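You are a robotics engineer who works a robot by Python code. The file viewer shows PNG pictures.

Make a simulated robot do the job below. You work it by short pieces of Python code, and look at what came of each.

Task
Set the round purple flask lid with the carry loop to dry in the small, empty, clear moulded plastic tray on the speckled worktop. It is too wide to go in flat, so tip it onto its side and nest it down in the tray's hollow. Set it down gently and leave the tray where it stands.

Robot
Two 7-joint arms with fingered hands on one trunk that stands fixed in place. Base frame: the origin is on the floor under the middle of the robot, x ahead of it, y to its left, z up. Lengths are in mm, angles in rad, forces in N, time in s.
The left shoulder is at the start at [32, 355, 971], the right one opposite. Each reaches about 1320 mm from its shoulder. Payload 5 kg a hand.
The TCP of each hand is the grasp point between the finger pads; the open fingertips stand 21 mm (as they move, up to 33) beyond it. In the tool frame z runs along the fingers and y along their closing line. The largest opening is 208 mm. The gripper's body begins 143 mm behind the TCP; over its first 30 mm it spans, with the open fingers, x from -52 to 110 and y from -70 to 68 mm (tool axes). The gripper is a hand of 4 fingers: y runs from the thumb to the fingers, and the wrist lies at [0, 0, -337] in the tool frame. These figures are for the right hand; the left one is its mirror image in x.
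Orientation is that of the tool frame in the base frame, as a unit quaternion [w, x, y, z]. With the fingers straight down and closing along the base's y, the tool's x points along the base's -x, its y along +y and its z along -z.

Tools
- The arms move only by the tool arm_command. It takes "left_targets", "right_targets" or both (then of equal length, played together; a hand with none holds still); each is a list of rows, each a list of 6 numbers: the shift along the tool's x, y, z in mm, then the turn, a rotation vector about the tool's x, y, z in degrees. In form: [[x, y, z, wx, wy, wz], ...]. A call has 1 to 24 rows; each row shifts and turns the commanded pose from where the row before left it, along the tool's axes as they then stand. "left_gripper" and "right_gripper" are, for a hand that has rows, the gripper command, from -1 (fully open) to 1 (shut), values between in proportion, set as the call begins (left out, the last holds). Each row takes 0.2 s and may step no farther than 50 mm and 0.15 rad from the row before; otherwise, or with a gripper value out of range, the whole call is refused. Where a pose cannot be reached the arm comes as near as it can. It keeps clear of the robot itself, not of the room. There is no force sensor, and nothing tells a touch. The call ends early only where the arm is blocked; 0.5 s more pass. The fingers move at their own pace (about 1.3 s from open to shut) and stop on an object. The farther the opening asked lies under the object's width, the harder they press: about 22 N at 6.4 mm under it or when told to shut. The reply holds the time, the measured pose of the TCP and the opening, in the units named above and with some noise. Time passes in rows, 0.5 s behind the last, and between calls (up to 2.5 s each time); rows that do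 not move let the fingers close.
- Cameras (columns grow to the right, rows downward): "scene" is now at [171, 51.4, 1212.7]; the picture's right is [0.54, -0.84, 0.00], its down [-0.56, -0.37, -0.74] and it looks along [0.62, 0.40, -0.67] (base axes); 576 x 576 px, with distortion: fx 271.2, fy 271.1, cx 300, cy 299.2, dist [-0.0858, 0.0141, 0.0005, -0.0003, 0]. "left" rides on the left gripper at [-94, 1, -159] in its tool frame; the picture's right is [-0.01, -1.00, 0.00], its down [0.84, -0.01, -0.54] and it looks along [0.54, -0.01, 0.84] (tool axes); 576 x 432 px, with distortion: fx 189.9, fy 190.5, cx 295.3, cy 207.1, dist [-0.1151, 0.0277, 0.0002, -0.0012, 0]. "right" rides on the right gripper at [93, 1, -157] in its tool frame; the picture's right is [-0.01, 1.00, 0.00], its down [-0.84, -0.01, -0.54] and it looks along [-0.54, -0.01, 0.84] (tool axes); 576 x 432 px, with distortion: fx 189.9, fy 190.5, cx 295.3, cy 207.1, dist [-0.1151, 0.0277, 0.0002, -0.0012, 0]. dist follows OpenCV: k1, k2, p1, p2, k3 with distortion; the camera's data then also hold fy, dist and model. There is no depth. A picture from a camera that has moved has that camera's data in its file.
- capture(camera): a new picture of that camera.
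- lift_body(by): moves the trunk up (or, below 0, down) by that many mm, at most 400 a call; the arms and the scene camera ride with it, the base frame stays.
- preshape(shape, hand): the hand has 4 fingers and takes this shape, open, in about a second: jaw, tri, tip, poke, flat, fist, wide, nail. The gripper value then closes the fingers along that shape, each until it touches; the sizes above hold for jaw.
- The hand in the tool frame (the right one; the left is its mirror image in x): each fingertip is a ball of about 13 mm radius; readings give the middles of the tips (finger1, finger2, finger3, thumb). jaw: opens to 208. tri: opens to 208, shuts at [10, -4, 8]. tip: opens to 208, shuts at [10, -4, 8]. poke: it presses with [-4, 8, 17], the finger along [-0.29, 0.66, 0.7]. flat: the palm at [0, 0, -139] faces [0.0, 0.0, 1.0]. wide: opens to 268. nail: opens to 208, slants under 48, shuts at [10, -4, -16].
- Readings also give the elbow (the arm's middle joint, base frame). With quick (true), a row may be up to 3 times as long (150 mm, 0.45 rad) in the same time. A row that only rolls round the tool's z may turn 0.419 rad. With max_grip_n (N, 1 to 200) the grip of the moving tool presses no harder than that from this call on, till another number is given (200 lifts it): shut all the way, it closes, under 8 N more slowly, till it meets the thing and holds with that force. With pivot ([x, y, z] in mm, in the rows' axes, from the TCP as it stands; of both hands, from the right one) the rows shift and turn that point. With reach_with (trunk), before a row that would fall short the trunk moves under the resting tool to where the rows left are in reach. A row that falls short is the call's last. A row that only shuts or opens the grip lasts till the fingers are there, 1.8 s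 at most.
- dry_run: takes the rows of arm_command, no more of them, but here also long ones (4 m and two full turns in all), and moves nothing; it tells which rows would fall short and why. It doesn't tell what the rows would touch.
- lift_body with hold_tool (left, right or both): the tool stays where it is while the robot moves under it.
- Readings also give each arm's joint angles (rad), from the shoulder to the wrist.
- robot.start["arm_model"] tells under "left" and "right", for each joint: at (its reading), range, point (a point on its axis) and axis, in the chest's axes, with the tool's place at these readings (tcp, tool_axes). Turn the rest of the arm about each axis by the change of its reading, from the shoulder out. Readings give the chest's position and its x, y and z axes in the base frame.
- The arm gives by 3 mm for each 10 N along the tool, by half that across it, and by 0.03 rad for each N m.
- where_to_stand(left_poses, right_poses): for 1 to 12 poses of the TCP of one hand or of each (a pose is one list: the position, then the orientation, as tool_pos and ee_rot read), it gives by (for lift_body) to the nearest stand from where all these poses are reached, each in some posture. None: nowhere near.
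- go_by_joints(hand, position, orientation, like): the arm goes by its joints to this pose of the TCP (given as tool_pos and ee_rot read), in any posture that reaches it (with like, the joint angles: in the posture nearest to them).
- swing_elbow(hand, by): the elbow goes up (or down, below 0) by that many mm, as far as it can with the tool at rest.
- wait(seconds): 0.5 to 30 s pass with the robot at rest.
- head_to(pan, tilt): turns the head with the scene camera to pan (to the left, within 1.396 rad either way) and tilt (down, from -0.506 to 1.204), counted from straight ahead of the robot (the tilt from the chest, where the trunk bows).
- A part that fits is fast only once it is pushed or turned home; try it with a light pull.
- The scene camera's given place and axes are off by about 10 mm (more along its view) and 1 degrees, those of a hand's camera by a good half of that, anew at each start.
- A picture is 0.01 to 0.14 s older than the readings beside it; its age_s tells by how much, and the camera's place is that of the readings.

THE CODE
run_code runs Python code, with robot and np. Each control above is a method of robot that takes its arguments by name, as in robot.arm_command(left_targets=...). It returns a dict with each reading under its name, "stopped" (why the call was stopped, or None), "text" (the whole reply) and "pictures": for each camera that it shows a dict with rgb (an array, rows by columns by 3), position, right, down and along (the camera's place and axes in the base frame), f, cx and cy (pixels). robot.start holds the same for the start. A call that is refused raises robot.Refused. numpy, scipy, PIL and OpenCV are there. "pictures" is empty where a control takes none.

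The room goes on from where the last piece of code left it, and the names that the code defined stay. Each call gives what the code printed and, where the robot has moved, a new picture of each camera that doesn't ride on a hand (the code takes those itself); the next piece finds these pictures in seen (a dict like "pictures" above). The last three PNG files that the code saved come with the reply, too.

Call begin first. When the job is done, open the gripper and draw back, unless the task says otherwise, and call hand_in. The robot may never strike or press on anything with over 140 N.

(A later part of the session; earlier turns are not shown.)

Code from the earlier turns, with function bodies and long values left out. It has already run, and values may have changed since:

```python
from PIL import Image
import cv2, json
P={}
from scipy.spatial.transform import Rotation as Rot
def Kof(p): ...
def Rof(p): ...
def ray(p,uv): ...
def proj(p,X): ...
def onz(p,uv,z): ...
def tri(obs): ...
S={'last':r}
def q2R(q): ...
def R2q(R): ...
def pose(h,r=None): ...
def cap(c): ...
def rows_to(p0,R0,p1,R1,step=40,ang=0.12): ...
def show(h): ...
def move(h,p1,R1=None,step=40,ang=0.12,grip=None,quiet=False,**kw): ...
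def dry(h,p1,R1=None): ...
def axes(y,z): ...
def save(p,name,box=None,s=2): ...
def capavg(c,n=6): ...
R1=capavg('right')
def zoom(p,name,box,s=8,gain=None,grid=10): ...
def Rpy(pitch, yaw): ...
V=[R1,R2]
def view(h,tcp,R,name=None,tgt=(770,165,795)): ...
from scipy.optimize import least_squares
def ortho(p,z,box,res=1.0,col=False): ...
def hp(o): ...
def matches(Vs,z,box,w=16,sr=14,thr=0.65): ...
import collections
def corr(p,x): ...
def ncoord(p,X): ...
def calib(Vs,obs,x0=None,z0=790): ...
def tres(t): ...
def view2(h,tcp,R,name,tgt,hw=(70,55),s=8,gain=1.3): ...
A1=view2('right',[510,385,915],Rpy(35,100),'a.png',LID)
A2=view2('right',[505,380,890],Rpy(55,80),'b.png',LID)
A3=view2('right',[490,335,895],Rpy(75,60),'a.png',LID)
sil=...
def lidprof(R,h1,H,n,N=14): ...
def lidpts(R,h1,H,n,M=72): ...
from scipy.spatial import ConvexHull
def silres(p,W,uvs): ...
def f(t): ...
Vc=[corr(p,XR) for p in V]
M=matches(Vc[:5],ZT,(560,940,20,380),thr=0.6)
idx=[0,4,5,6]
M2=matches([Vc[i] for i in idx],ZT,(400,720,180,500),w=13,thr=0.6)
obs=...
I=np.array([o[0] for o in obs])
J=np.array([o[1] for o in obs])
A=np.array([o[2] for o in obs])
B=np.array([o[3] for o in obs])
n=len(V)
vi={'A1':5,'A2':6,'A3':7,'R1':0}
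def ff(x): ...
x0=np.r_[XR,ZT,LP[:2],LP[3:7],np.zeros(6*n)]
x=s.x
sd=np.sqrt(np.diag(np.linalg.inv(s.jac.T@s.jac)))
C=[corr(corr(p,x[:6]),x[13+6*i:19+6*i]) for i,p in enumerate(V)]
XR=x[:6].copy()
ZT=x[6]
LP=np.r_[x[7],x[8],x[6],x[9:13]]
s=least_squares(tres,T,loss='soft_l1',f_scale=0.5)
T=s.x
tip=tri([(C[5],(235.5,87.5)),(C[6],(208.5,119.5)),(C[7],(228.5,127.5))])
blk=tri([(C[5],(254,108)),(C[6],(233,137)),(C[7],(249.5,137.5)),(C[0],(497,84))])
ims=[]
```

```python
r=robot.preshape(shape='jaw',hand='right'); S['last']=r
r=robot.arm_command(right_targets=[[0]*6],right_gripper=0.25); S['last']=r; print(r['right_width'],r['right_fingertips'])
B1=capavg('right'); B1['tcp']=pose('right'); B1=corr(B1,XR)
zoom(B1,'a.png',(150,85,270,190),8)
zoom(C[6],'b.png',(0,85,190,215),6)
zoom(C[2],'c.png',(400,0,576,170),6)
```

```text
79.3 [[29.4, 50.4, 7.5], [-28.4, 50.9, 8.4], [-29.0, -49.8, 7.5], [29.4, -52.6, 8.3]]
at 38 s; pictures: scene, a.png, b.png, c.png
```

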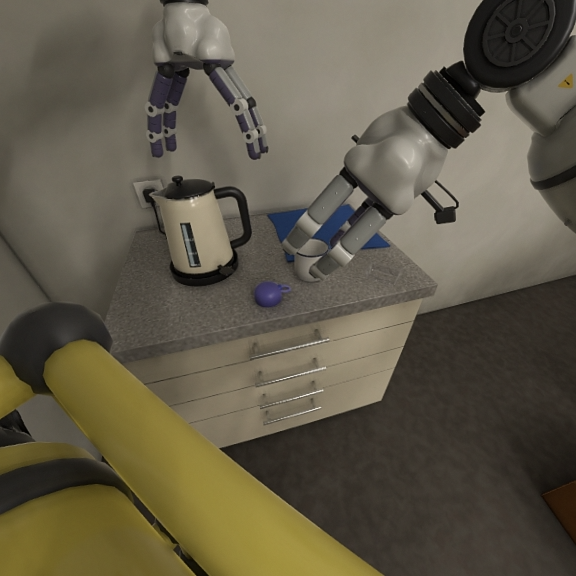

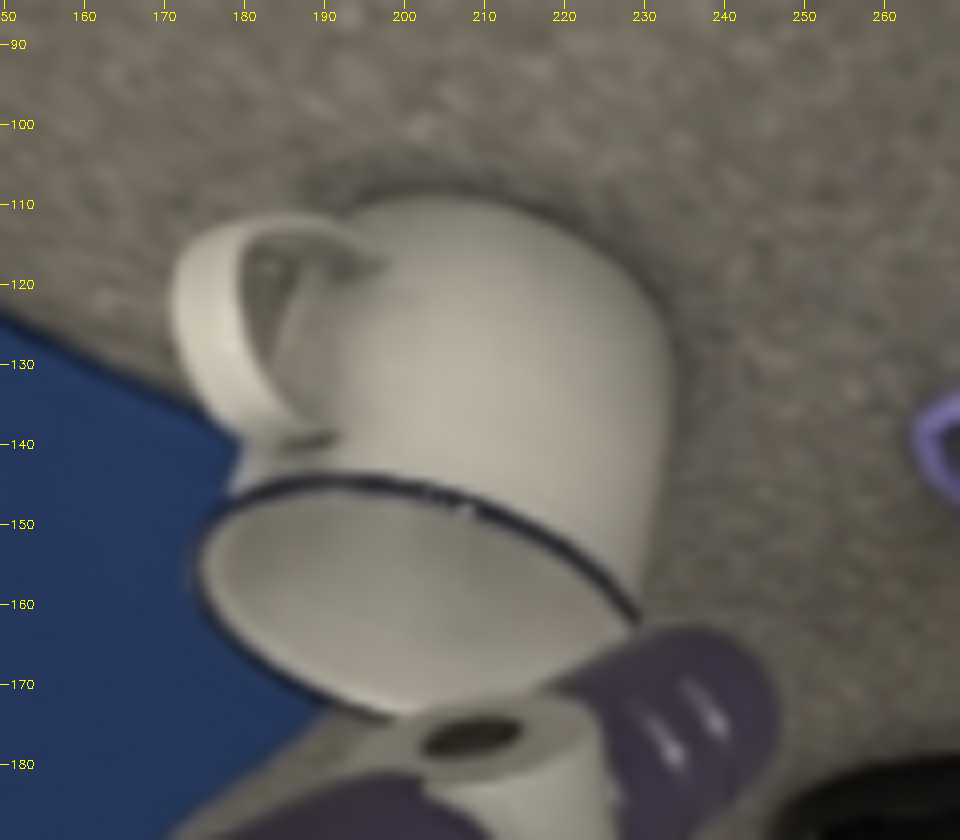

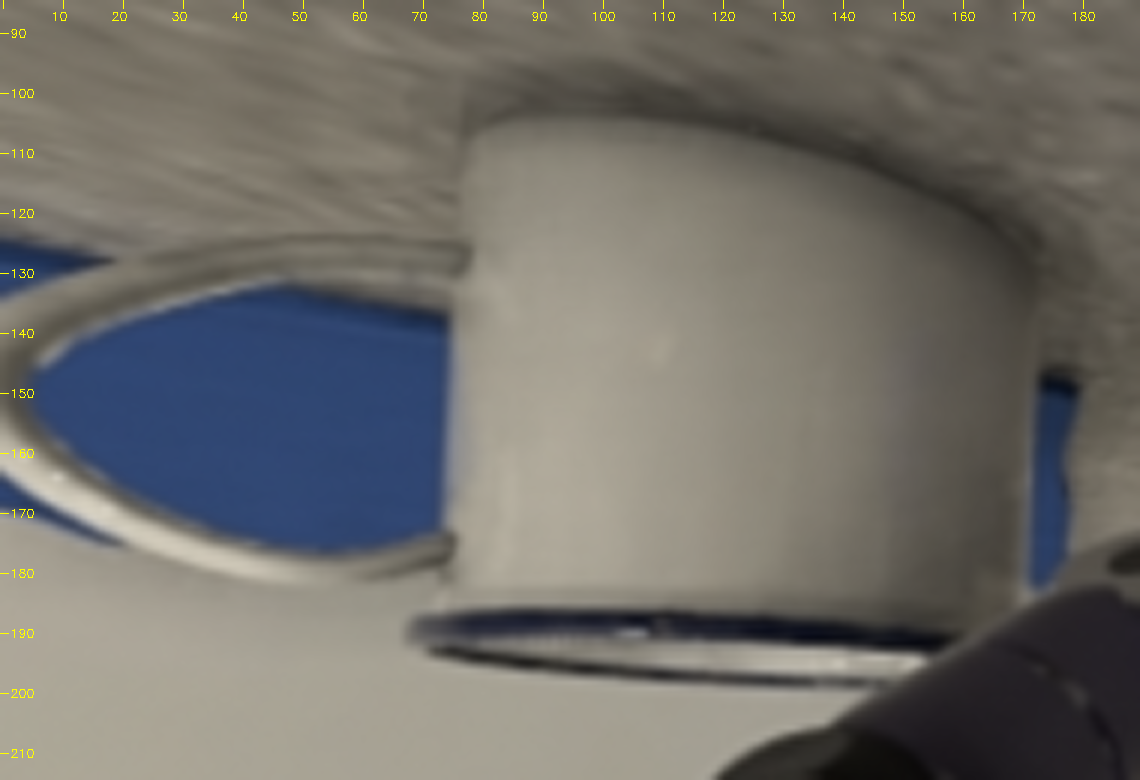

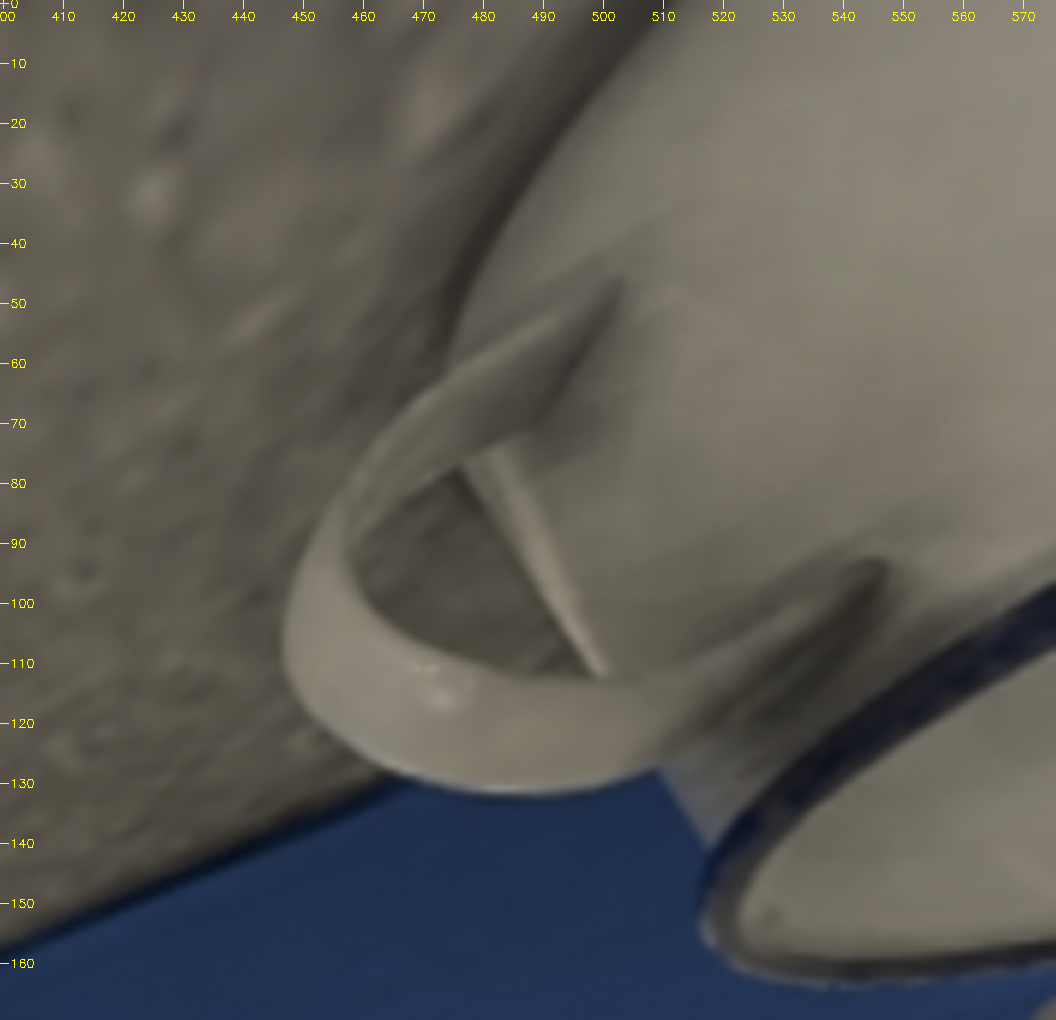

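```python
rim=[(B1,u) for u in [(174.5,155),(180,146.5),(193,144.5),(208,148),(222,156),(229,162),(180,165.5),(195,174)]]+[(C[6],u) for u in [(70,190),(110,188),(150,190.5),(110,197),(140,198.5)]]+[(C[2],u) for u in [(519,153),(540,123),(570,101),(545,161)]]+[(C[0],u) for u in [(465,140.5),(486.5,160),(470,190),(440,151)]]
def fr(t):
    a=np.linspace(0,2*np.pi,720); W=np.stack([t[0]+t[3]*np.cos(a),t[1]+t[3]*np.sin(a),t[2]+0*a],1)
    return [np.linalg.norm(proj(p,W)-u,axis=1).min() for p,u in rim]
s=least_squares(fr,[664,338,878,43],diff_step=1e-3); MUG=s.x; print('mug rim',MUG,np.round(s.fun,1))
print('handle root top',tri([(B1,(188,139.5)),(C[6],(74,176)),(C[2],(538,106))]))
print('handle outer',tri([(B1,(175,121)),(C[6],(0,150)),(C[2],(452,105))]))
print('handle outer2',tri([(B1,(175,121)),(C[7],(132,156))]))
# finger joints in the tool frame, using the plane x=29+12
tp,tR=B1['tcp']
Image.fromarray(B1['rgb']).resize((1152,864),Image.BICUBIC).save('r.png')
def ontoolx(p,uv,x):
    tp,tR=p['tcp']; o,d=ray(p,uv); o=tR.inv().apply(o-tp); d=tR.inv().apply(d); return o+d*(x-o[0])/d[0]
print(ontoolx(B1,(208.5,176.5),42))
sc=cap('scene'); zoom(sc,'a.png',(260,90,470,300),5)
```

```text
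mug rim [669.139 340.082 877.284  43.651] [0.4 1.2 1.1 0.2 0.7 0.4 0.3 0.1 0.4 0.  0.2 1.3 1.4 0.8 0.2 1.6 1.1 1.1 0.3 1.3 0.2]
handle root top (array([681.975, 300.217, 865.71 ]), [1.7, 0.3, 1.9])
handle outer (array([694.583, 272.824, 852.405]), [2.5, 0.1, 2.4])
handle outer2 (array([701.057, 279.321, 844.321]), [3.8, 3.8])
[ 42.    -67.408 -19.84 ]
at 38 s; pictures: r.png, a.png
```

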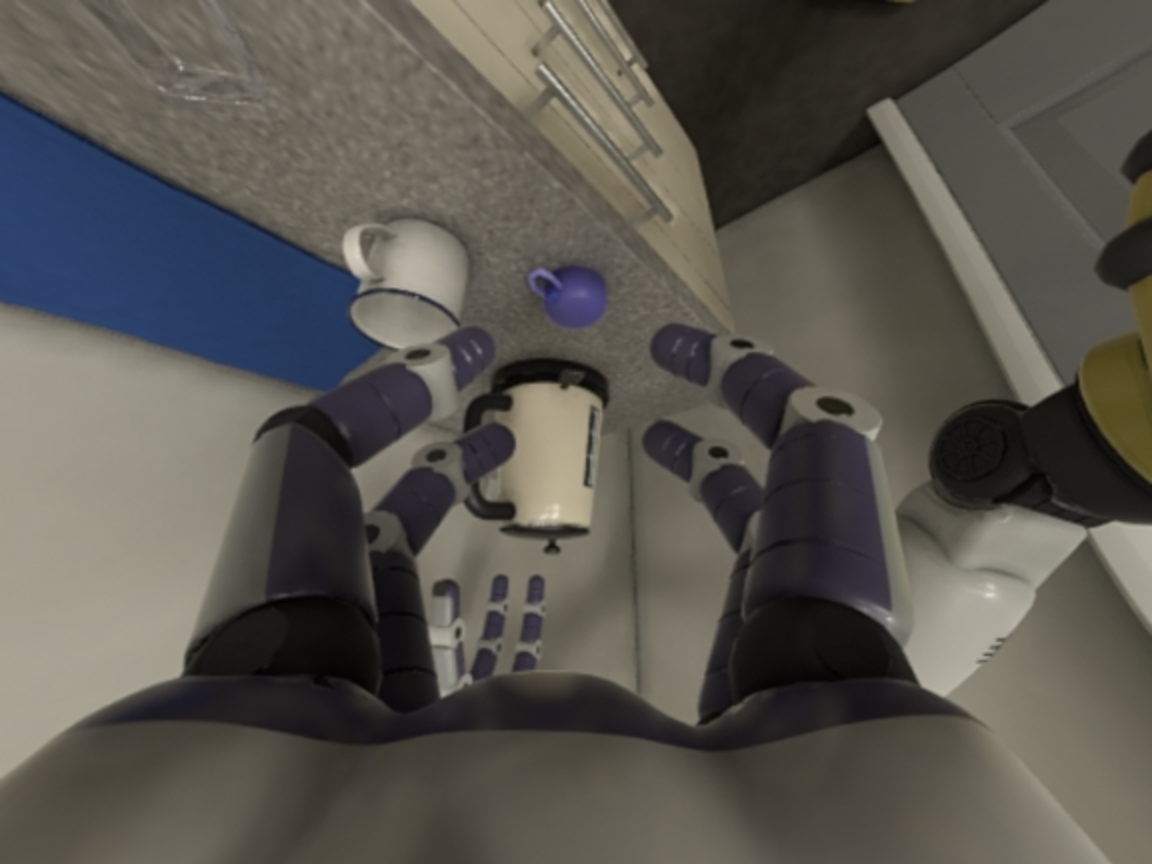

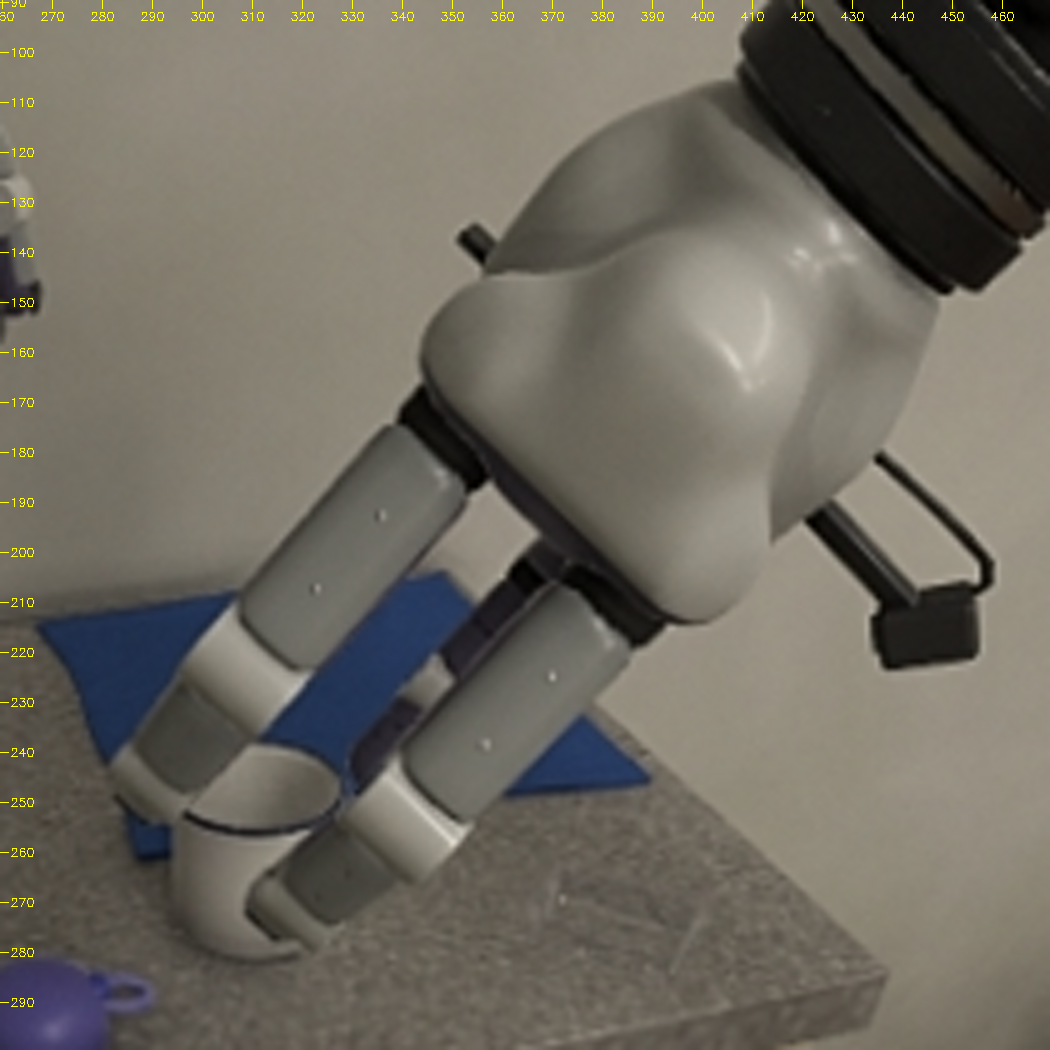

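```python
print('PIP',ontoolx(B1,(417,202.5),43),ontoolx(B1,(370,172),42))
aa=np.radians(-33); av=np.array([np.cos(aa),np.sin(aa),0])
RG=Rpy(0,147); print(RG.as_matrix().T)
PIN=np.array([-29,0,8.])   # pinch point in the tool frame
gp=np.array([LP[0],LP[1],ZT+17])+6*av
TG=gp-RG.apply(PIN); print('grasp tcp',TG)
RP=Rpy(-90,185); print(RP.as_matrix().T)
tx=np.array([np.cos(T[2]),np.sin(T[2]),0])
pp=np.array([T[0],T[1],T[4]+31.85+6])-1.5*tx
TP=pp-RP.apply(PIN); print('place tcp',TP)
ps=[list(map(float,p))+R2q(R) for p,R in [(TG,RG),(TG+[0,0,120],RG),(TP+[0,0,100],RP),(TP,RP),(TP+[-80,0,60],RP)]]
print(robot.where_to_stand(right_poses=ps)['text'])
dry('right',TG+[0,0,100],RG)
dry('right',TG,RG)
dry('right',TP,RP)
```

```text
PIP [ 43.     87.717 -67.788] [ 42.     74.156 -13.914]
[[ 0.839 -0.545 -0.   ]
 [-0.545 -0.839  0.   ]
 [ 0.     0.    -1.   ]]
grasp tcp [557.823 349.644 824.752]
[[ 0.     0.     1.   ]
 [ 0.087 -0.996  0.   ]
 [ 0.996  0.087 -0.   ]]
place tcp [744.622 170.908 867.843]
by: None
right hand would fall short: row 3, 4 (row 3: the arm would meet the robot's body; short by 14.0 mm and 0.122 rad; no clear posture reaches the last pose from here; it does with the tool turned by [0.436, -0.279, 0.0] rad about the base axes; with reach_with the robot looks for a place from which the rows are in reach)
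right fingertips at the last pose, as now bent (base frame): [[555.0, 292.0, 916.0], [506.0, 323.0, 915.0], [561.0, 408.0, 915.0], [611.0, 379.0, 916.0]]
right hand would fall short: row 3, 4 (row 3: the arm would meet the robot's body; short by 12.0 mm and 0.07 rad; no clear posture reaches the last pose from here; it does with the tool turned by [0.227, -0.14, 0.0] rad about the base axes; with reach_with the robot looks for a place from which the rows are in reach)
right fingertips at the last pose, as now bent (base frame): [[555.0, 292.0, 815.0], [506.0, 323.0, 815.0], [561.0, 408.0, 815.0], [611.0, 379.0, 815.0]]
every row is in reach
right fingertips at the last pose, as now bent (base frame): [[758.0, 122.0, 896.0], [758.0, 122.0, 838.0], [749.0, 222.0, 838.0], [748.0, 225.0, 896.0]]
at 38 s; pictures: scene
```

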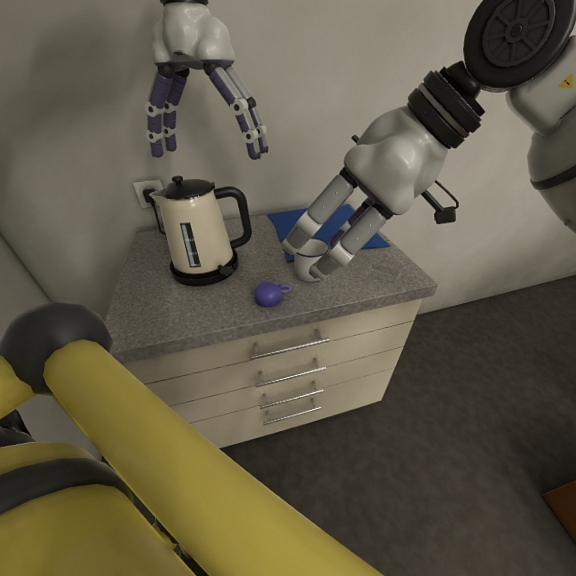

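```python
PR=corr(P['right'],XR)
def wt(X): 
    d=np.array(X[:2])-[812,33]; return np.round([d@[-0.76,0.65],d@[0.65,0.76],X[2]])
for uv in [(470,5),(470,90)]: print('left wall',onz(PR,uv,0),wt(onz(PR,uv,0)))
for uv in [(200,260),(275,229)]: print('back wall',onz(PR,uv,0),wt(onz(PR,uv,0)))
for uv in [(362,111),(435,75)]: print('left wall B1',wt(onz(B1,uv,0)))
print('left elbow',wt(S['last']['left_elbow']),'tcp',wt(S['last']['left_tool_pos']))
pl,Rl=pose('left')
dry('left',pl+[40,90,80],Rl)
```

```text
left wall [-239.249  650.67     0.   ] [1200. -214.    0.]
left wall [ 14.747 968.25    0.   ] [1214.  193.    0.]
back wall [2158.096 -365.571    0.   ] [-1282.   572.     0.]
back wall [1491.64   205.429    0.   ] [-404.  573.    0.]
left wall B1 [1195.   88.    0.]
left wall B1 [1209. -357.    0.]
left elbow [ 916.   76. 1339.] tcp [ 507.  291. 1092.]
every row is in reach
left fingertips at the last pose, as now bent (base frame): [[638.0, 794.0, 1163.0], [585.0, 771.0, 1163.0], [675.0, 555.0, 1163.0], [729.0, 578.0, 1163.0]]
at 38 s; pictures: scene
```

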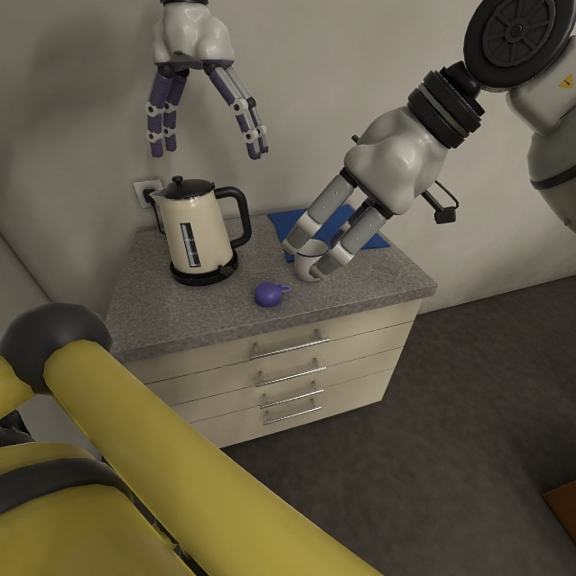

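```python
move('left',[590,640,1135],grip=0.7); print(wt(S['last']['left_elbow']))
if wt(S['last']['left_elbow'])[0]<990:
    move('left',[570,690,1160]); print(wt(S['last']['left_elbow']))
dry('right',TG+[0,0,100],RG)
dry('right',TG,RG)
```

```text
left pos [ 590.6  641.2 1135.1] axes x,y,z [[-0.924, -0.382, -0.004], [-0.382, 0.924, -0.013], [0.008, -0.011, -1.0]] w 165.1 elbow [138.4, 701.8, 1333.0] q [-0.154, 2.368, 0.449, 1.384, -0.803, 1.808, -0.991] stopped None
[ 947.   70. 1333.]
left pos [ 569.7  689.5 1160.7] axes x,y,z [[-0.924, -0.382, -0.004], [-0.382, 0.924, -0.011], [0.008, -0.009, -1.0]] w 92.2 elbow [128.9, 710.0, 1329.8] q [-0.124, 2.346, 0.428, 1.307, -0.836, 1.881, -1.073] stopped None
[ 959.   71. 1330.]
right hand would fall short: row 3, 4 (row 3: the arm would meet the robot's body; short by 14.0 mm and 0.122 rad; no clear posture reaches the last pose from here; it does with the tool turned by [0.436, -0.279, 0.0] rad about the base axes; with reach_with the robot looks for a place from which the rows are in reach)
right fingertips at the last pose, as now bent (base frame): [[554.0, 291.0, 915.0], [506.0, 323.0, 916.0], [561.0, 409.0, 916.0], [611.0, 378.0, 916.0]]
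right hand would fall short: row 3, 4 (row 3: the arm would meet the robot's body; short by 12.0 mm and 0.07 rad; no clear posture reaches the last pose from here; it does with the tool turned by [0.227, -0.14, 0.0] rad about the base axes; with reach_with the robot looks for a place from which the rows are in reach)
right fingertips at the last pose, as now bent (base frame): [[554.0, 291.0, 815.0], [506.0, 323.0, 816.0], [561.0, 409.0, 816.0], [611.0, 378.0, 816.0]]
at 40 s; pictures: scene
```

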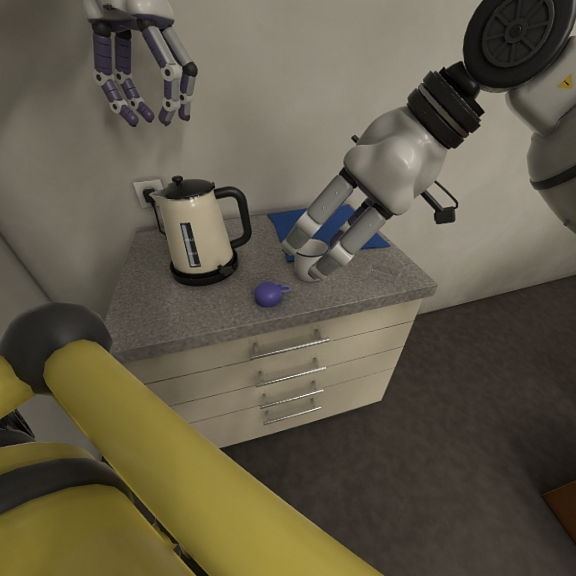

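```python
def PQ(p,R): return list(map(float,p))+R2q(R)
for nm,ps in [('G',[(TG,RG)]),('G+40',[(TG+[0,0,40],RG)]),('G+80',[(TG+[0,0,80],RG)]),('P',[(TP,RP),(TP+[0,0,80],RP)]),('G,P',[(TG,RG),(TP,RP)])]:
    print('right',nm,robot.where_to_stand(right_poses=[PQ(*a) for a in ps])['text'])
RGl=Rpy(0,-33); RPl=Rpy(90,5)
for nm,ps in [('G',[(TG,RGl),(TG+[0,0,100],RGl)]),('P',[(TP,RPl),(TP+[0,0,80],RPl)]),('G,P',[(TG,RGl),(TG+[0,0,100],RGl),(TP,RPl),(TP+[0,0,80],RPl)])]:
    print('left',nm,robot.where_to_stand(left_poses=[PQ(*a) for a in ps])['text'])
dry('left',TG+[0,0,100],RGl)
dry('left',TP,RPl)
```

```text
right G by: None
right G+40 by: None
right G+80 by: None
right P by: 0.0
right G,P by: None
left G by: 0.0
left P by: 0.0
left G,P by: 0.0
every row is in reach
left fingertips at the last pose, as now bent (base frame): [[598.0, 360.0, 912.0], [549.0, 391.0, 913.0], [518.0, 343.0, 913.0], [564.0, 307.0, 913.0]]
left hand would fall short: row 6, 7 (row 6: the arm would meet the other arm; short by 70.0 mm and 0.175 rad; another posture of the arm reaches the last pose; with reach_with the robot looks for a place from which the rows are in reach)
left fingertips at the last pose, as now bent (base frame): [[752.0, 203.0, 891.0], [751.0, 204.0, 833.0], [756.0, 146.0, 832.0], [756.0, 141.0, 890.0]]
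at 40 s; pictures: scene
```

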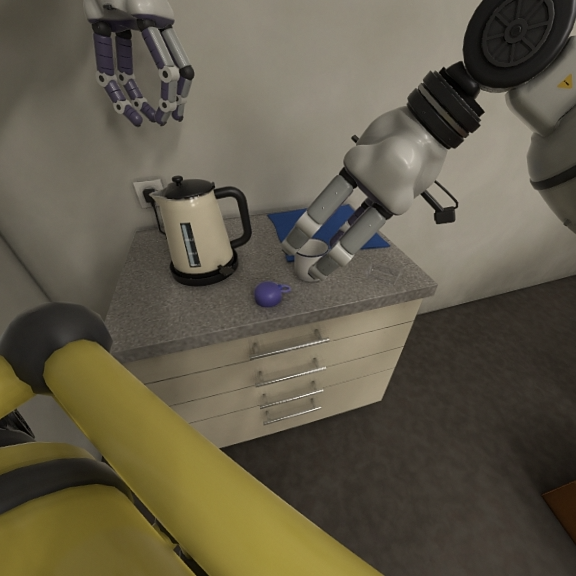

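```python
dry('right',[760,-60,960],Rpy(45,90))
move('right',[760,-60,960],Rpy(45,90),grip=-0.5)
move('left',[590,480,1130],Rpy(0,0),grip=0.0)
move('left',[540,360,1060],Rpy(0,-33))
dry('left',TG+[0,0,120],RGl)
L0=cap('left'); save(L0,'l.png')
```

```text
every row is in reach
right fingertips at the last pose, as now bent (base frame): [[709.0, -74.0, 933.0], [710.0, -33.0, 975.0], [812.0, -33.0, 975.0], [813.0, -74.0, 934.0]]
right pos [761.8 -58.9 959.7] axes x,y,z [[-0.001, -0.708, -0.706], [-1.0, -0.003, 0.005], [-0.006, 0.706, -0.708]] w 153.2 elbow [490.7, -572.3, 926.8] q [1.475, 0.497, -0.855, 1.503, -1.316, 1.545, 1.038] stopped None
left pos [ 591.2  480.9 1128.7] axes x,y,z [[-1.0, -0.008, -0.0], [-0.008, 1.0, 0.002], [-0.0, 0.002, -1.0]] w 103.2 elbow [167.3, 657.8, 1363.3] q [-0.206, 2.47, 0.606, 1.536, -0.705, 1.735, -1.121] stopped None
left pos [ 539.4  359.3 1061.2] axes x,y,z [[-0.834, 0.551, 0.003], [0.551, 0.834, 0.018], [0.007, 0.017, -1.0]] w 103.3 elbow [188.0, 667.9, 1341.3] q [-0.298, 2.421, 0.855, 1.819, -0.744, 1.641, -1.361] stopped None
every row is in reach
left fingertips at the last pose, as now bent (base frame): [[616.0, 386.0, 934.0], [567.0, 417.0, 934.0], [497.0, 310.0, 937.0], [546.0, 277.0, 938.0]]
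at 46 s; pictures: scene, l.png
```

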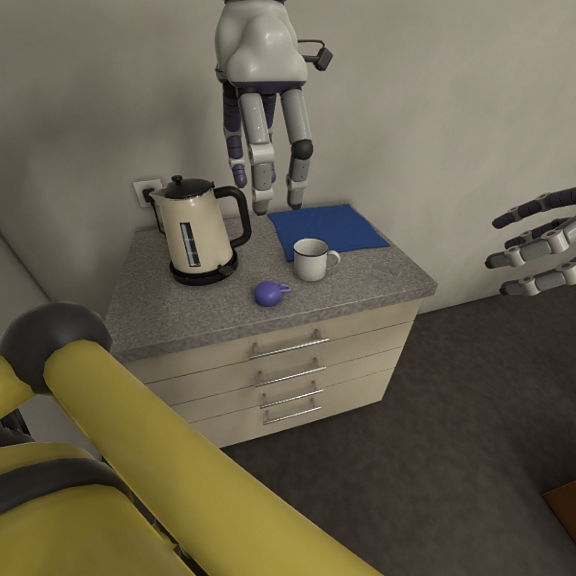

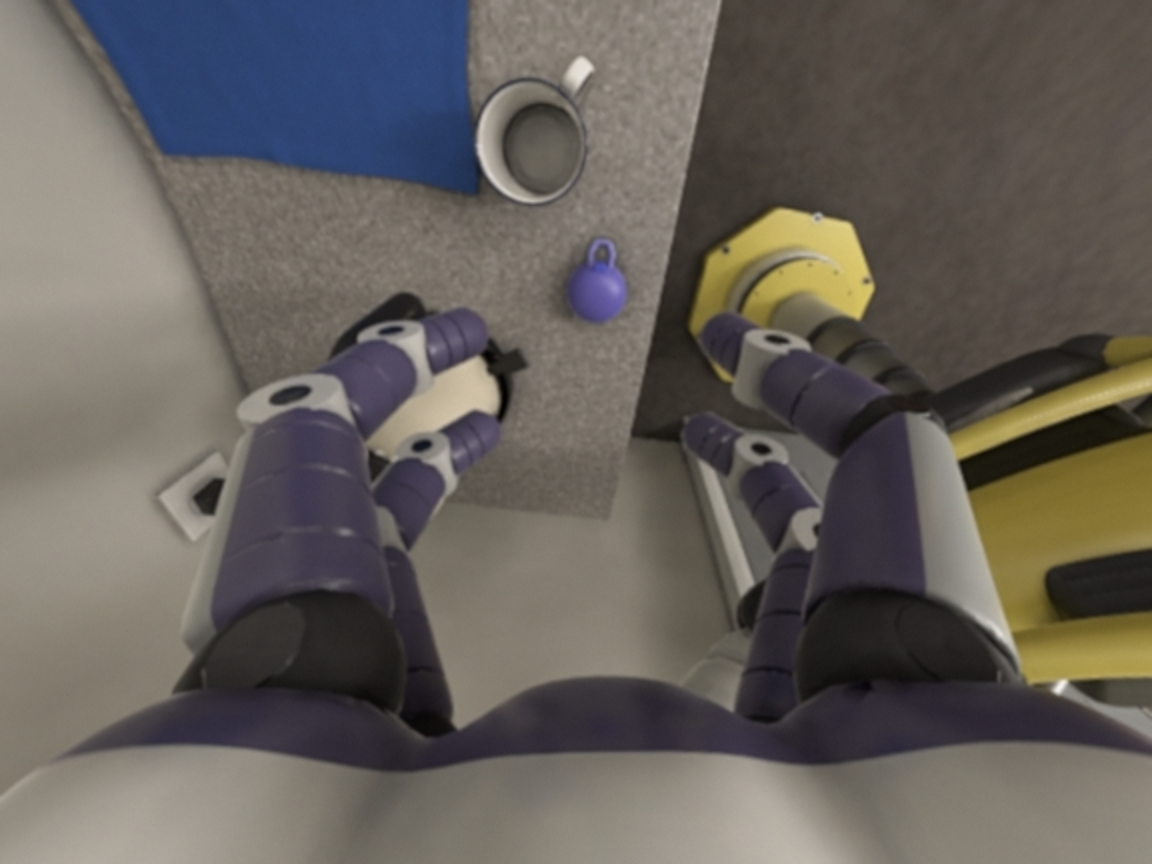

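```python
def meas(h,n=3):
    ps=[];Rs=[]
    for _ in range(n):
        r=robot.wait(seconds=0.5); S['last']=r; p,R=pose(h); ps.append(p);Rs.append(R.as_quat())
    p=np.mean(ps,0);R=Rot.from_quat(Rs).mean()
    S['last']=dict(r); S['last'][h+'_tool_pos']=list(p); S['last'][h+'_ee_rot']=R2q(R)
    return p,R
VL=[]
def viewL(tcp,R):
    move('left',tcp,R,quiet=True); t=meas('left'); show('left')
    p=capavg('left'); p['tcp']=t; VL.append(p); return p
move('left',[540,340,1000],RGl,grip=0.15,quiet=True)
viewL([530,330,935],Rpy(0,-33))
viewL([540,290,935],Rpy(22,-10))
viewL([530,330,935],Rpy(-15,-60))
viewL(TG+[0,0,95],RGl)
Image.fromarray(np.vstack([np.hstack([p['rgb'] for p in VL[:2]]),np.hstack([p['rgb'] for p in VL[2:]])])).save('a.png')
```

```text
left pos [530.5 329.7 936.2] axes x,y,z [[-0.84, 0.543, -0.005], [0.543, 0.84, -0.009], [-0.001, -0.01, -1.0]] w 88.5 elbow [217.6, 684.1, 1317.8] q [-0.377, 2.391, 0.806, 2.025, -0.819, 1.417, -1.25] stopped None
left pos [540.8   289.367 935.2  ] axes x,y,z [[-0.912, 0.16, -0.378], [0.172, 0.985, 0.003], [0.373, -0.062, -0.926]] w 88.8 elbow [144.0, 684.5, 1341.8] q [-0.169, 2.388, 0.717, 2.292, -1.059, 1.056, -0.621] stopped None
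left pos [529.9   329.9   935.333] axes x,y,z [[-0.479, 0.839, 0.257], [0.868, 0.496, -0.0], [-0.127, 0.223, -0.966]] w 88.8 elbow [297.2, 634.8, 1308.4] q [-0.569, 2.501, 0.981, 1.929, -0.876, 1.679, -1.62] stopped None
left pos [557.1 349.2 918.7] axes x,y,z [[-0.838, 0.546, 0.0], [0.546, 0.838, 0.0], [0.0, 0.0, -1.0]] w 88.8 elbow [243.6, 703.2, 1279.5] q [-0.494, 2.335, 0.892, 1.988, -0.916, 1.475, -1.239] stopped None
at 59 s; pictures: scene, a.png
```

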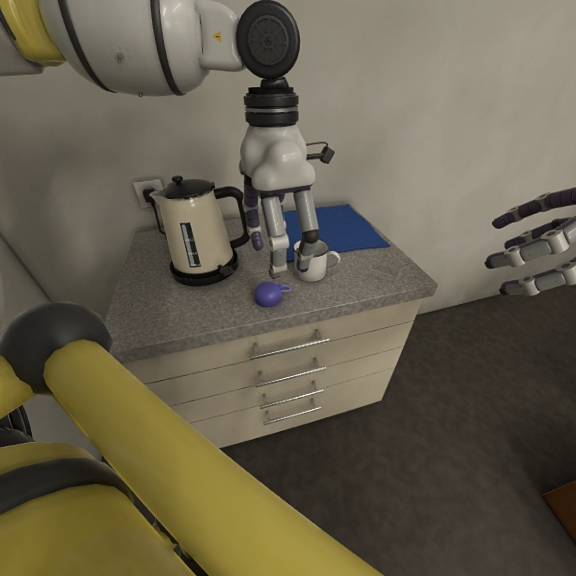

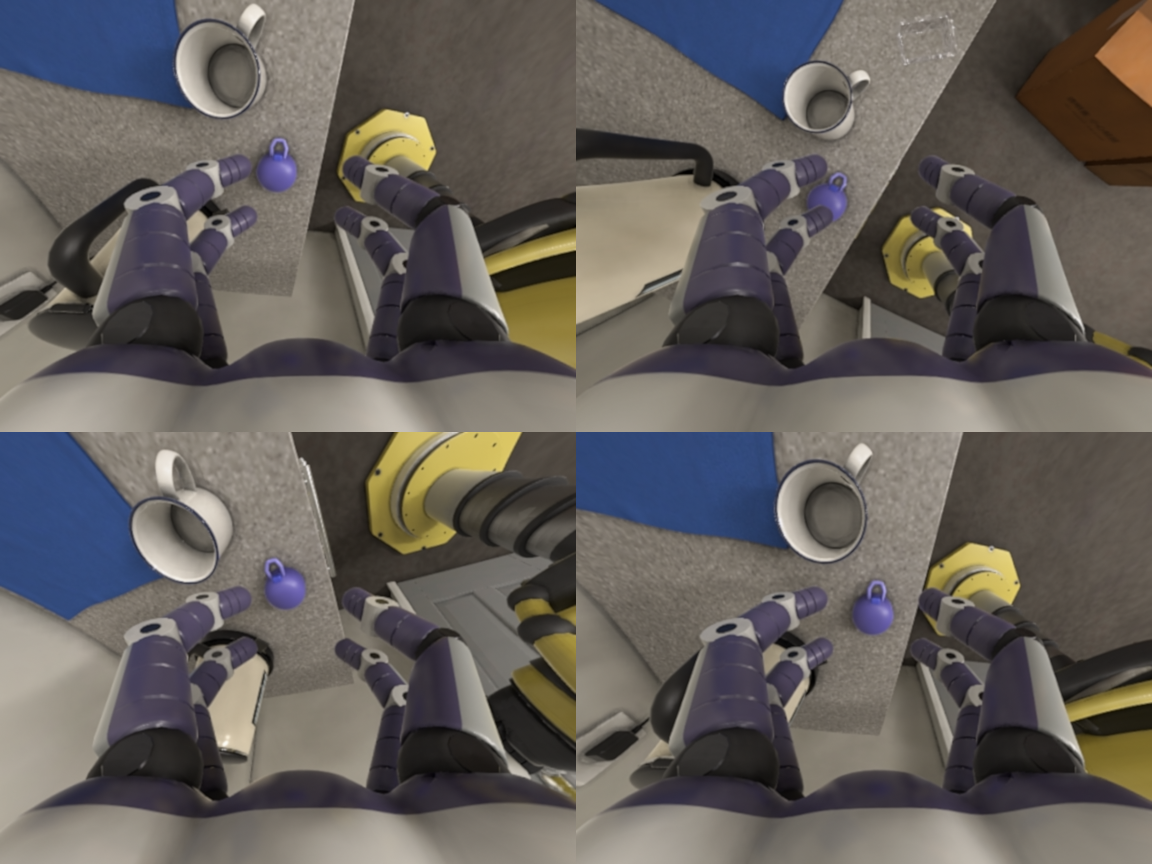

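```python
ref=[C[0],C[4],C[5],C[1]]
XL=np.zeros(6); nL=len(VL); CL=list(VL)
for it in range(2):
    allv=CL+ref
    Mm=matches(allv,ZT,(440,860,80,560),w=13,sr=16 if it==0 else 6,thr=0.6)
    obsL=[]
    for key in sorted(set((m[0],m[1]) for m in Mm)):
        if key[0]>=nL: continue
        d=np.array([m[3]-m[2] for m in Mm if (m[0],m[1])==key]); med=np.median(d,0)
        if it==1: print(key,len(d),med[:2],d.std(0)[:2])
        obsL+=[(i,j,ncoord(allv[i],a),ncoord(allv[j],b)) for i,j,a,b in Mm if (i,j)==key and np.linalg.norm(b-a-med)<5]
    I=np.array([o[0] for o in obsL]);J=np.array([o[1] for o in obsL]);A=np.array([o[2] for o in obsL]);B=np.array([o[3] for o in obsL])
    def fl(x):
        Cc=[corr(corr(p,x[:6]),x[6+6*i:12+6*i]) for i,p in enumerate(VL)]+ref
        Rs=np.array([Rof(c) for c in Cc]);Os=np.array([c['position'] for c in Cc])
        def g(I,A):
            d=np.einsum('nji,nj->ni',Rs[I],A);o=Os[I];return (o+d*((ZT-o[:,2])/d[:,2])[:,None])[:,:2]
        e=(g(I,A)-g(J,B)).ravel()/0.8
        e=np.sign(e)*np.sqrt(2*(np.sqrt(1+e*e)-1))
        return np.r_[e,x[:3]/10,x[3:6]/0.7,(x[6:].reshape(nL,6)/[.7,.7,.7,.15,.15,.15]).ravel()]
    s=least_squares(fl,np.zeros(6+6*nL)); x=s.x; XL=x[:6].copy()
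    CL=[corr(corr(p,x[:6]),x[6+6*i:12+6*i]) for i,p in enumerate(VL)]
    print(len(obsL),XL,s.fun.std()); print(x[6:].reshape(nL,6))
def overlay(q,name,box,s=5,W=None,tips=True,lines=[],h='left',gain=1):
    a=q.get('f32',q['rgb'].astype(np.float32))[box[1]:box[3],box[0]:box[2]]
    a=cv2.resize(a,None,fx=s,fy=s,interpolation=cv2.INTER_CUBIC)
    if gain!=1: a=(a-np.median(a))*gain+120
    im=np.ascontiguousarray(np.clip(a,0,255).astype(np.uint8))
    def dr(uv,col,closed=True): cv2.polylines(im,[((uv-box[:2]+.5)*s).astype(np.int32)],closed,col,1)
    if W is not None:
        uv=proj(q,W); dr(uv[ConvexHull(uv).vertices],(255,255,0))
    if tips:
        tp,tR=q['tcp']
        for t in tp+tR.apply(np.array(S['last'][h+'_fingertips'])):
            d=t-q['position'];d/=np.linalg.norm(d);e1=np.cross(d,[0,0,1]);e1/=np.linalg.norm(e1);e2=np.cross(d,e1)
            dr(proj(q,[t+13*(np.cos(a)*e1+np.sin(a)*e2) for a in np.linspace(0,6.28,30)]),(0,255,0))
    for l in lines: dr(proj(q,l),(255,0,0))
    Image.fromarray(im).save(name)
WL=lidpts(*LP[3:7])
overlay(corr(VL[3],XL),'a.png',(200,130,400,260),6,WL+LP[:3])
```

```text
1079 [-3.345  1.84  -6.045  0.322 -0.183 -0.018] 0.4143958962360726
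[[-0.666 -0.235  0.342  0.013  0.057  0.024]
 [ 1.748  0.068  0.305 -0.111 -0.023 -0.047]
 [-0.84   0.742  0.513  0.145 -0.008 -0.017]
 [-0.258 -0.566 -1.19  -0.033 -0.035  0.039]]
(0, 1) 83 [0.028 0.021] [0.498 0.182]
(0, 2) 76 [ 0.021 -0.029] [0.757 0.879]
(0, 3) 98 [-0.003 -0.035] [0.7   0.404]
(0, 4) 68 [0.044 0.09 ] [0.199 0.52 ]
(0, 5) 43 [-0.056 -0.027] [0.187 0.697]
(0, 6) 63 [ 0.053 -0.091] [0.174 0.418]
(1, 2) 54 [ 0.049 -0.082] [0.878 0.582]
(1, 3) 71 [ 0.01  -0.085] [0.25  0.256]
(1, 4) 102 [-0.029  0.028] [0.36  0.459]
(1, 5) 74 [-0.048 -0.11 ] [0.28  0.518]
(1, 6) 40 [ 0.126 -0.204] [0.319 0.43 ]
(1, 7) 22 [-0.097  0.049] [0.232 0.086]
(2, 3) 79 [0.005 0.003] [0.291 0.229]
(2, 4) 55 [0.055 0.023] [0.449 0.453]
(2, 5) 49 [-0.068 -0.06 ] [0.408 0.645]
(2, 6) 65 [-0.045  0.048] [0.164 0.327]
(2, 7) 2 [0.15  0.174] [0.068 0.04 ]
(3, 4) 71 [0.016 0.052] [0.761 0.842]
(3, 5) 47 [-0.071 -0.053] [0.27  0.397]
(3, 6) 70 [ 0.02  -0.061] [0.295 0.399]
1227 [-2.976  1.815 -6.096  0.337 -0.125  0.011] 0.41461101134165007
[[-0.642 -0.318  0.265  0.03   0.056  0.032]
 [ 1.797  0.167  0.369 -0.129 -0.009 -0.065]
 [-0.945  0.658  0.528  0.161 -0.031 -0.014]
 [-0.225 -0.497 -1.191 -0.046 -0.022  0.047]]
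at 59 s; pictures: a.png
```

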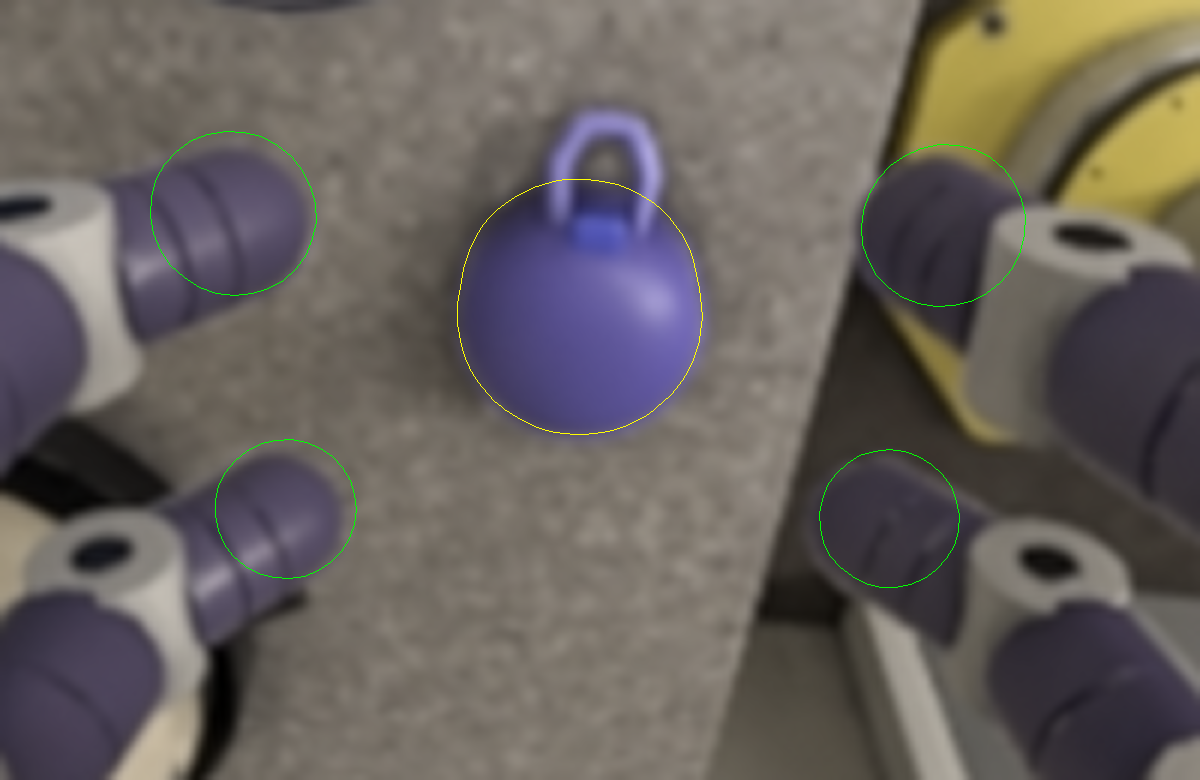

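```python
def look(h='left',n=4):
    t=meas(h); p=capavg(h,n); p['tcp']=t; return corr(p,XL if h=='left' else XR)
move('left',TG+[0,0,60],RGl,step=20,grip=0.2,quiet=True); meas('left',2)
move('left',TG+[0,0,28],RGl,step=12,quiet=True)
G1=look(); show('left'); print(S['last']['left_fingertips'])
overlay(G1,'a.png',(150,60,430,290),4,WL+LP[:3])
sc=cap('scene'); zoom(sc,'b.png',(220,200,360,320),7)
```

```text
left pos [559.2 349.8 853.7] axes x,y,z [[-0.843, 0.538, -0.004], [0.538, 0.843, -0.005], [0.0, -0.006, -1.0]] w 82.4 elbow [260.7, 712.9, 1261.9] q [-0.552, 2.318, 0.852, 2.056, -0.993, 1.377, -1.196] stopped None
[[-28.3, 53.9, 9.0], [28.8, 54.1, 8.9], [29.7, -54.3, 8.4], [-29.4, -53.7, 8.6]]
at 64 s; pictures: scene, a.png, b.png
```

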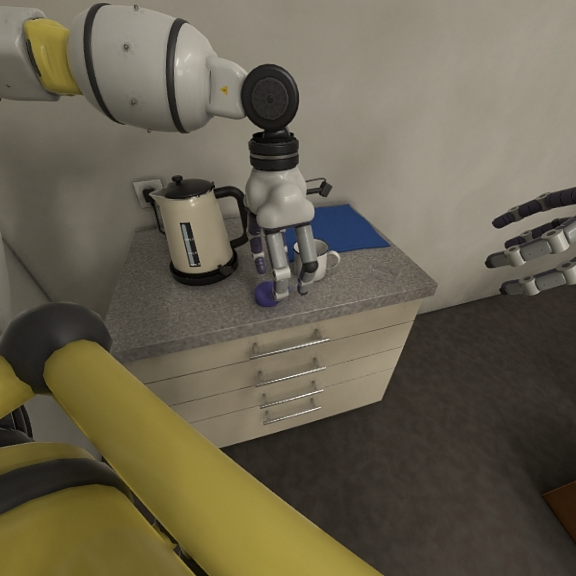

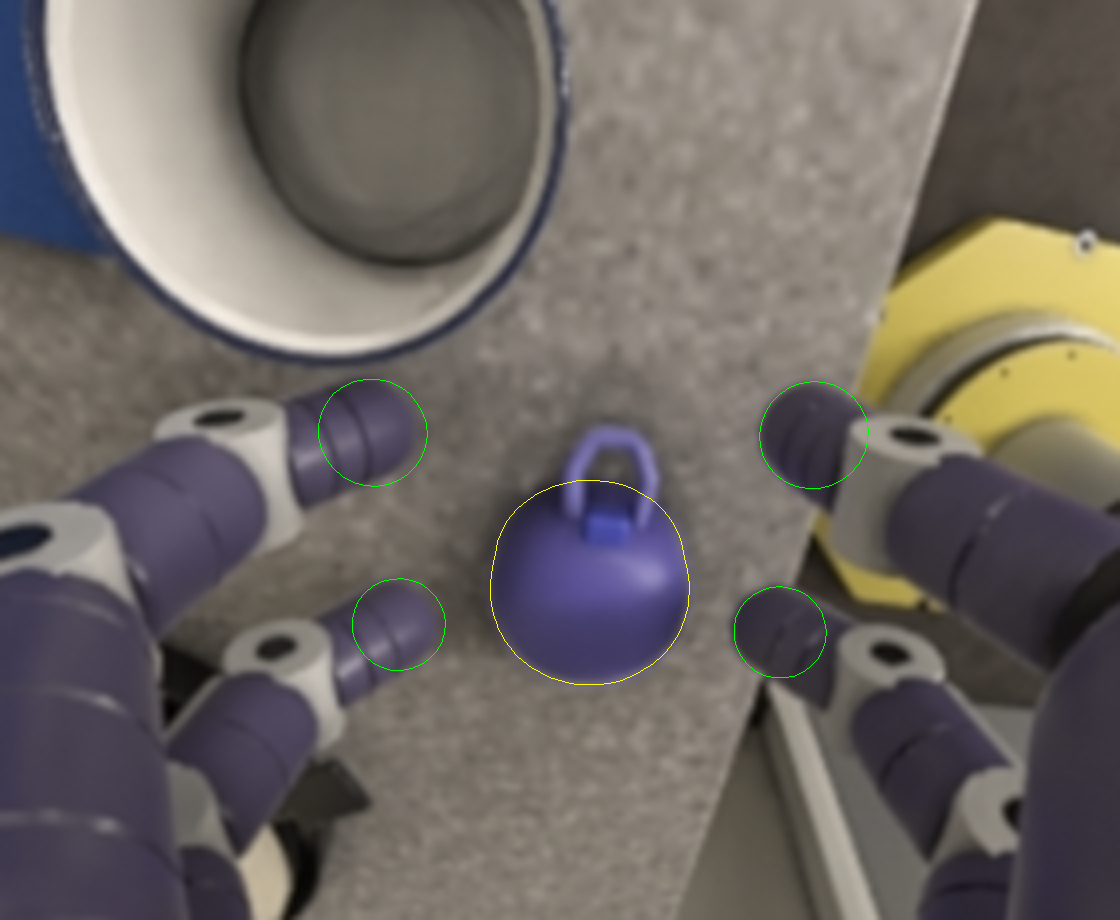

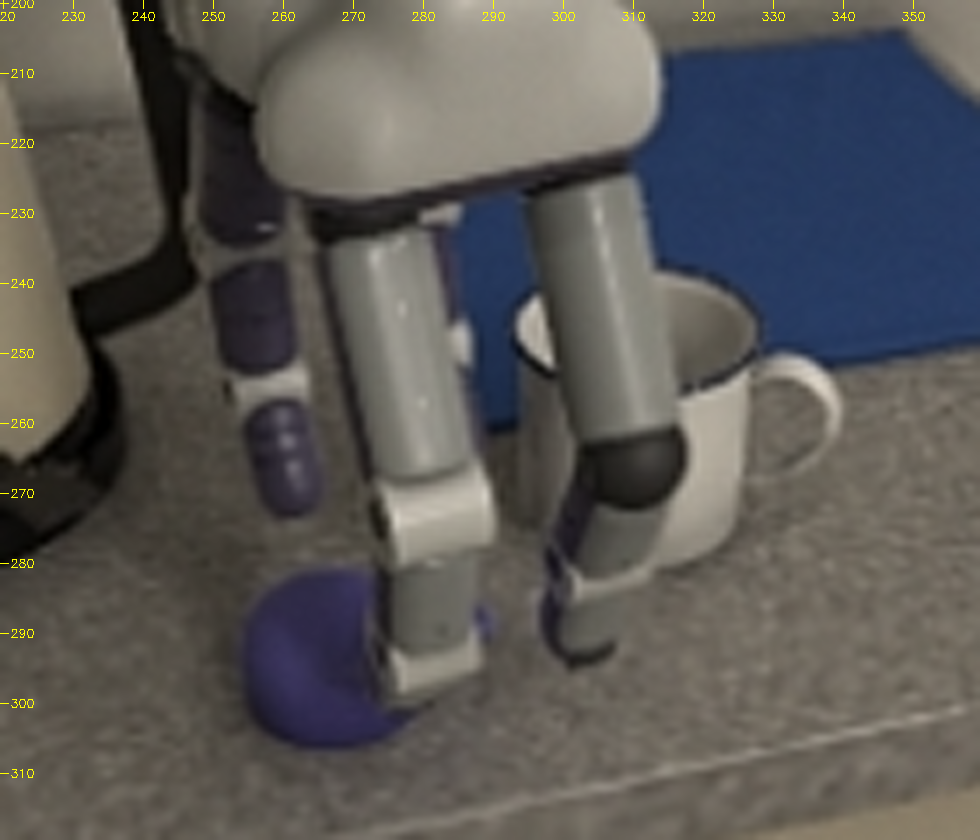

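```python
move('left',TG+[0,0,8],RGl,step=7,quiet=True); meas('left')
move('left',TG,RGl,step=3,quiet=True); meas('left'); show('left')
def grip(w,h='left',n=2,**kw):
    r=robot.arm_command(**{h+'_targets':[[0]*6]*n,h+'_gripper':float(1-2*w/208)},**kw); S['last']=r
    print('ask',w,'w',r[h+'_width'],r[h+'_fingertips'],r[h+'_tool_pos'],r['stopped'])
grip(77); grip(71)
G2=look(); show('left')
overlay(G2,'a.png',(200,130,400,270),6,WL+LP[:3])
sc=cap('scene'); zoom(sc,'b.png',(220,220,360,330),7)
```

```text
left pos [557.7   349.567 824.7  ] axes x,y,z [[-0.837, 0.547, -0.003], [0.547, 0.837, -0.003], [0.001, -0.004, -1.0]] w 82.4 elbow [265.4, 713.4, 1250.7] q [-0.588, 2.311, 0.843, 2.084, -1.035, 1.342, -1.183] stopped None
ask 77 w 77.5 [[-28.9, 52.6, 8.3], [29.2, 51.2, 8.4], [28.7, -51.9, 7.9], [-29.2, -50.6, 8.0]] [557.7, 349.6, 824.7] None
ask 71 w 70.4 [[-29.0, 48.4, 8.4], [29.3, 48.6, 9.1], [28.8, -47.6, 8.7], [-29.3, -47.7, 9.4]] [557.7, 349.6, 824.7] None
left pos [557.7   349.5   824.733] axes x,y,z [[-0.837, 0.547, -0.003], [0.547, 0.837, -0.003], [0.001, -0.004, -1.0]] w 70.4 elbow [265.4, 713.4, 1250.7] q [-0.588, 2.311, 0.843, 2.084, -1.035, 1.342, -1.183] stopped None
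at 72 s; pictures: scene, a.png, b.png
```

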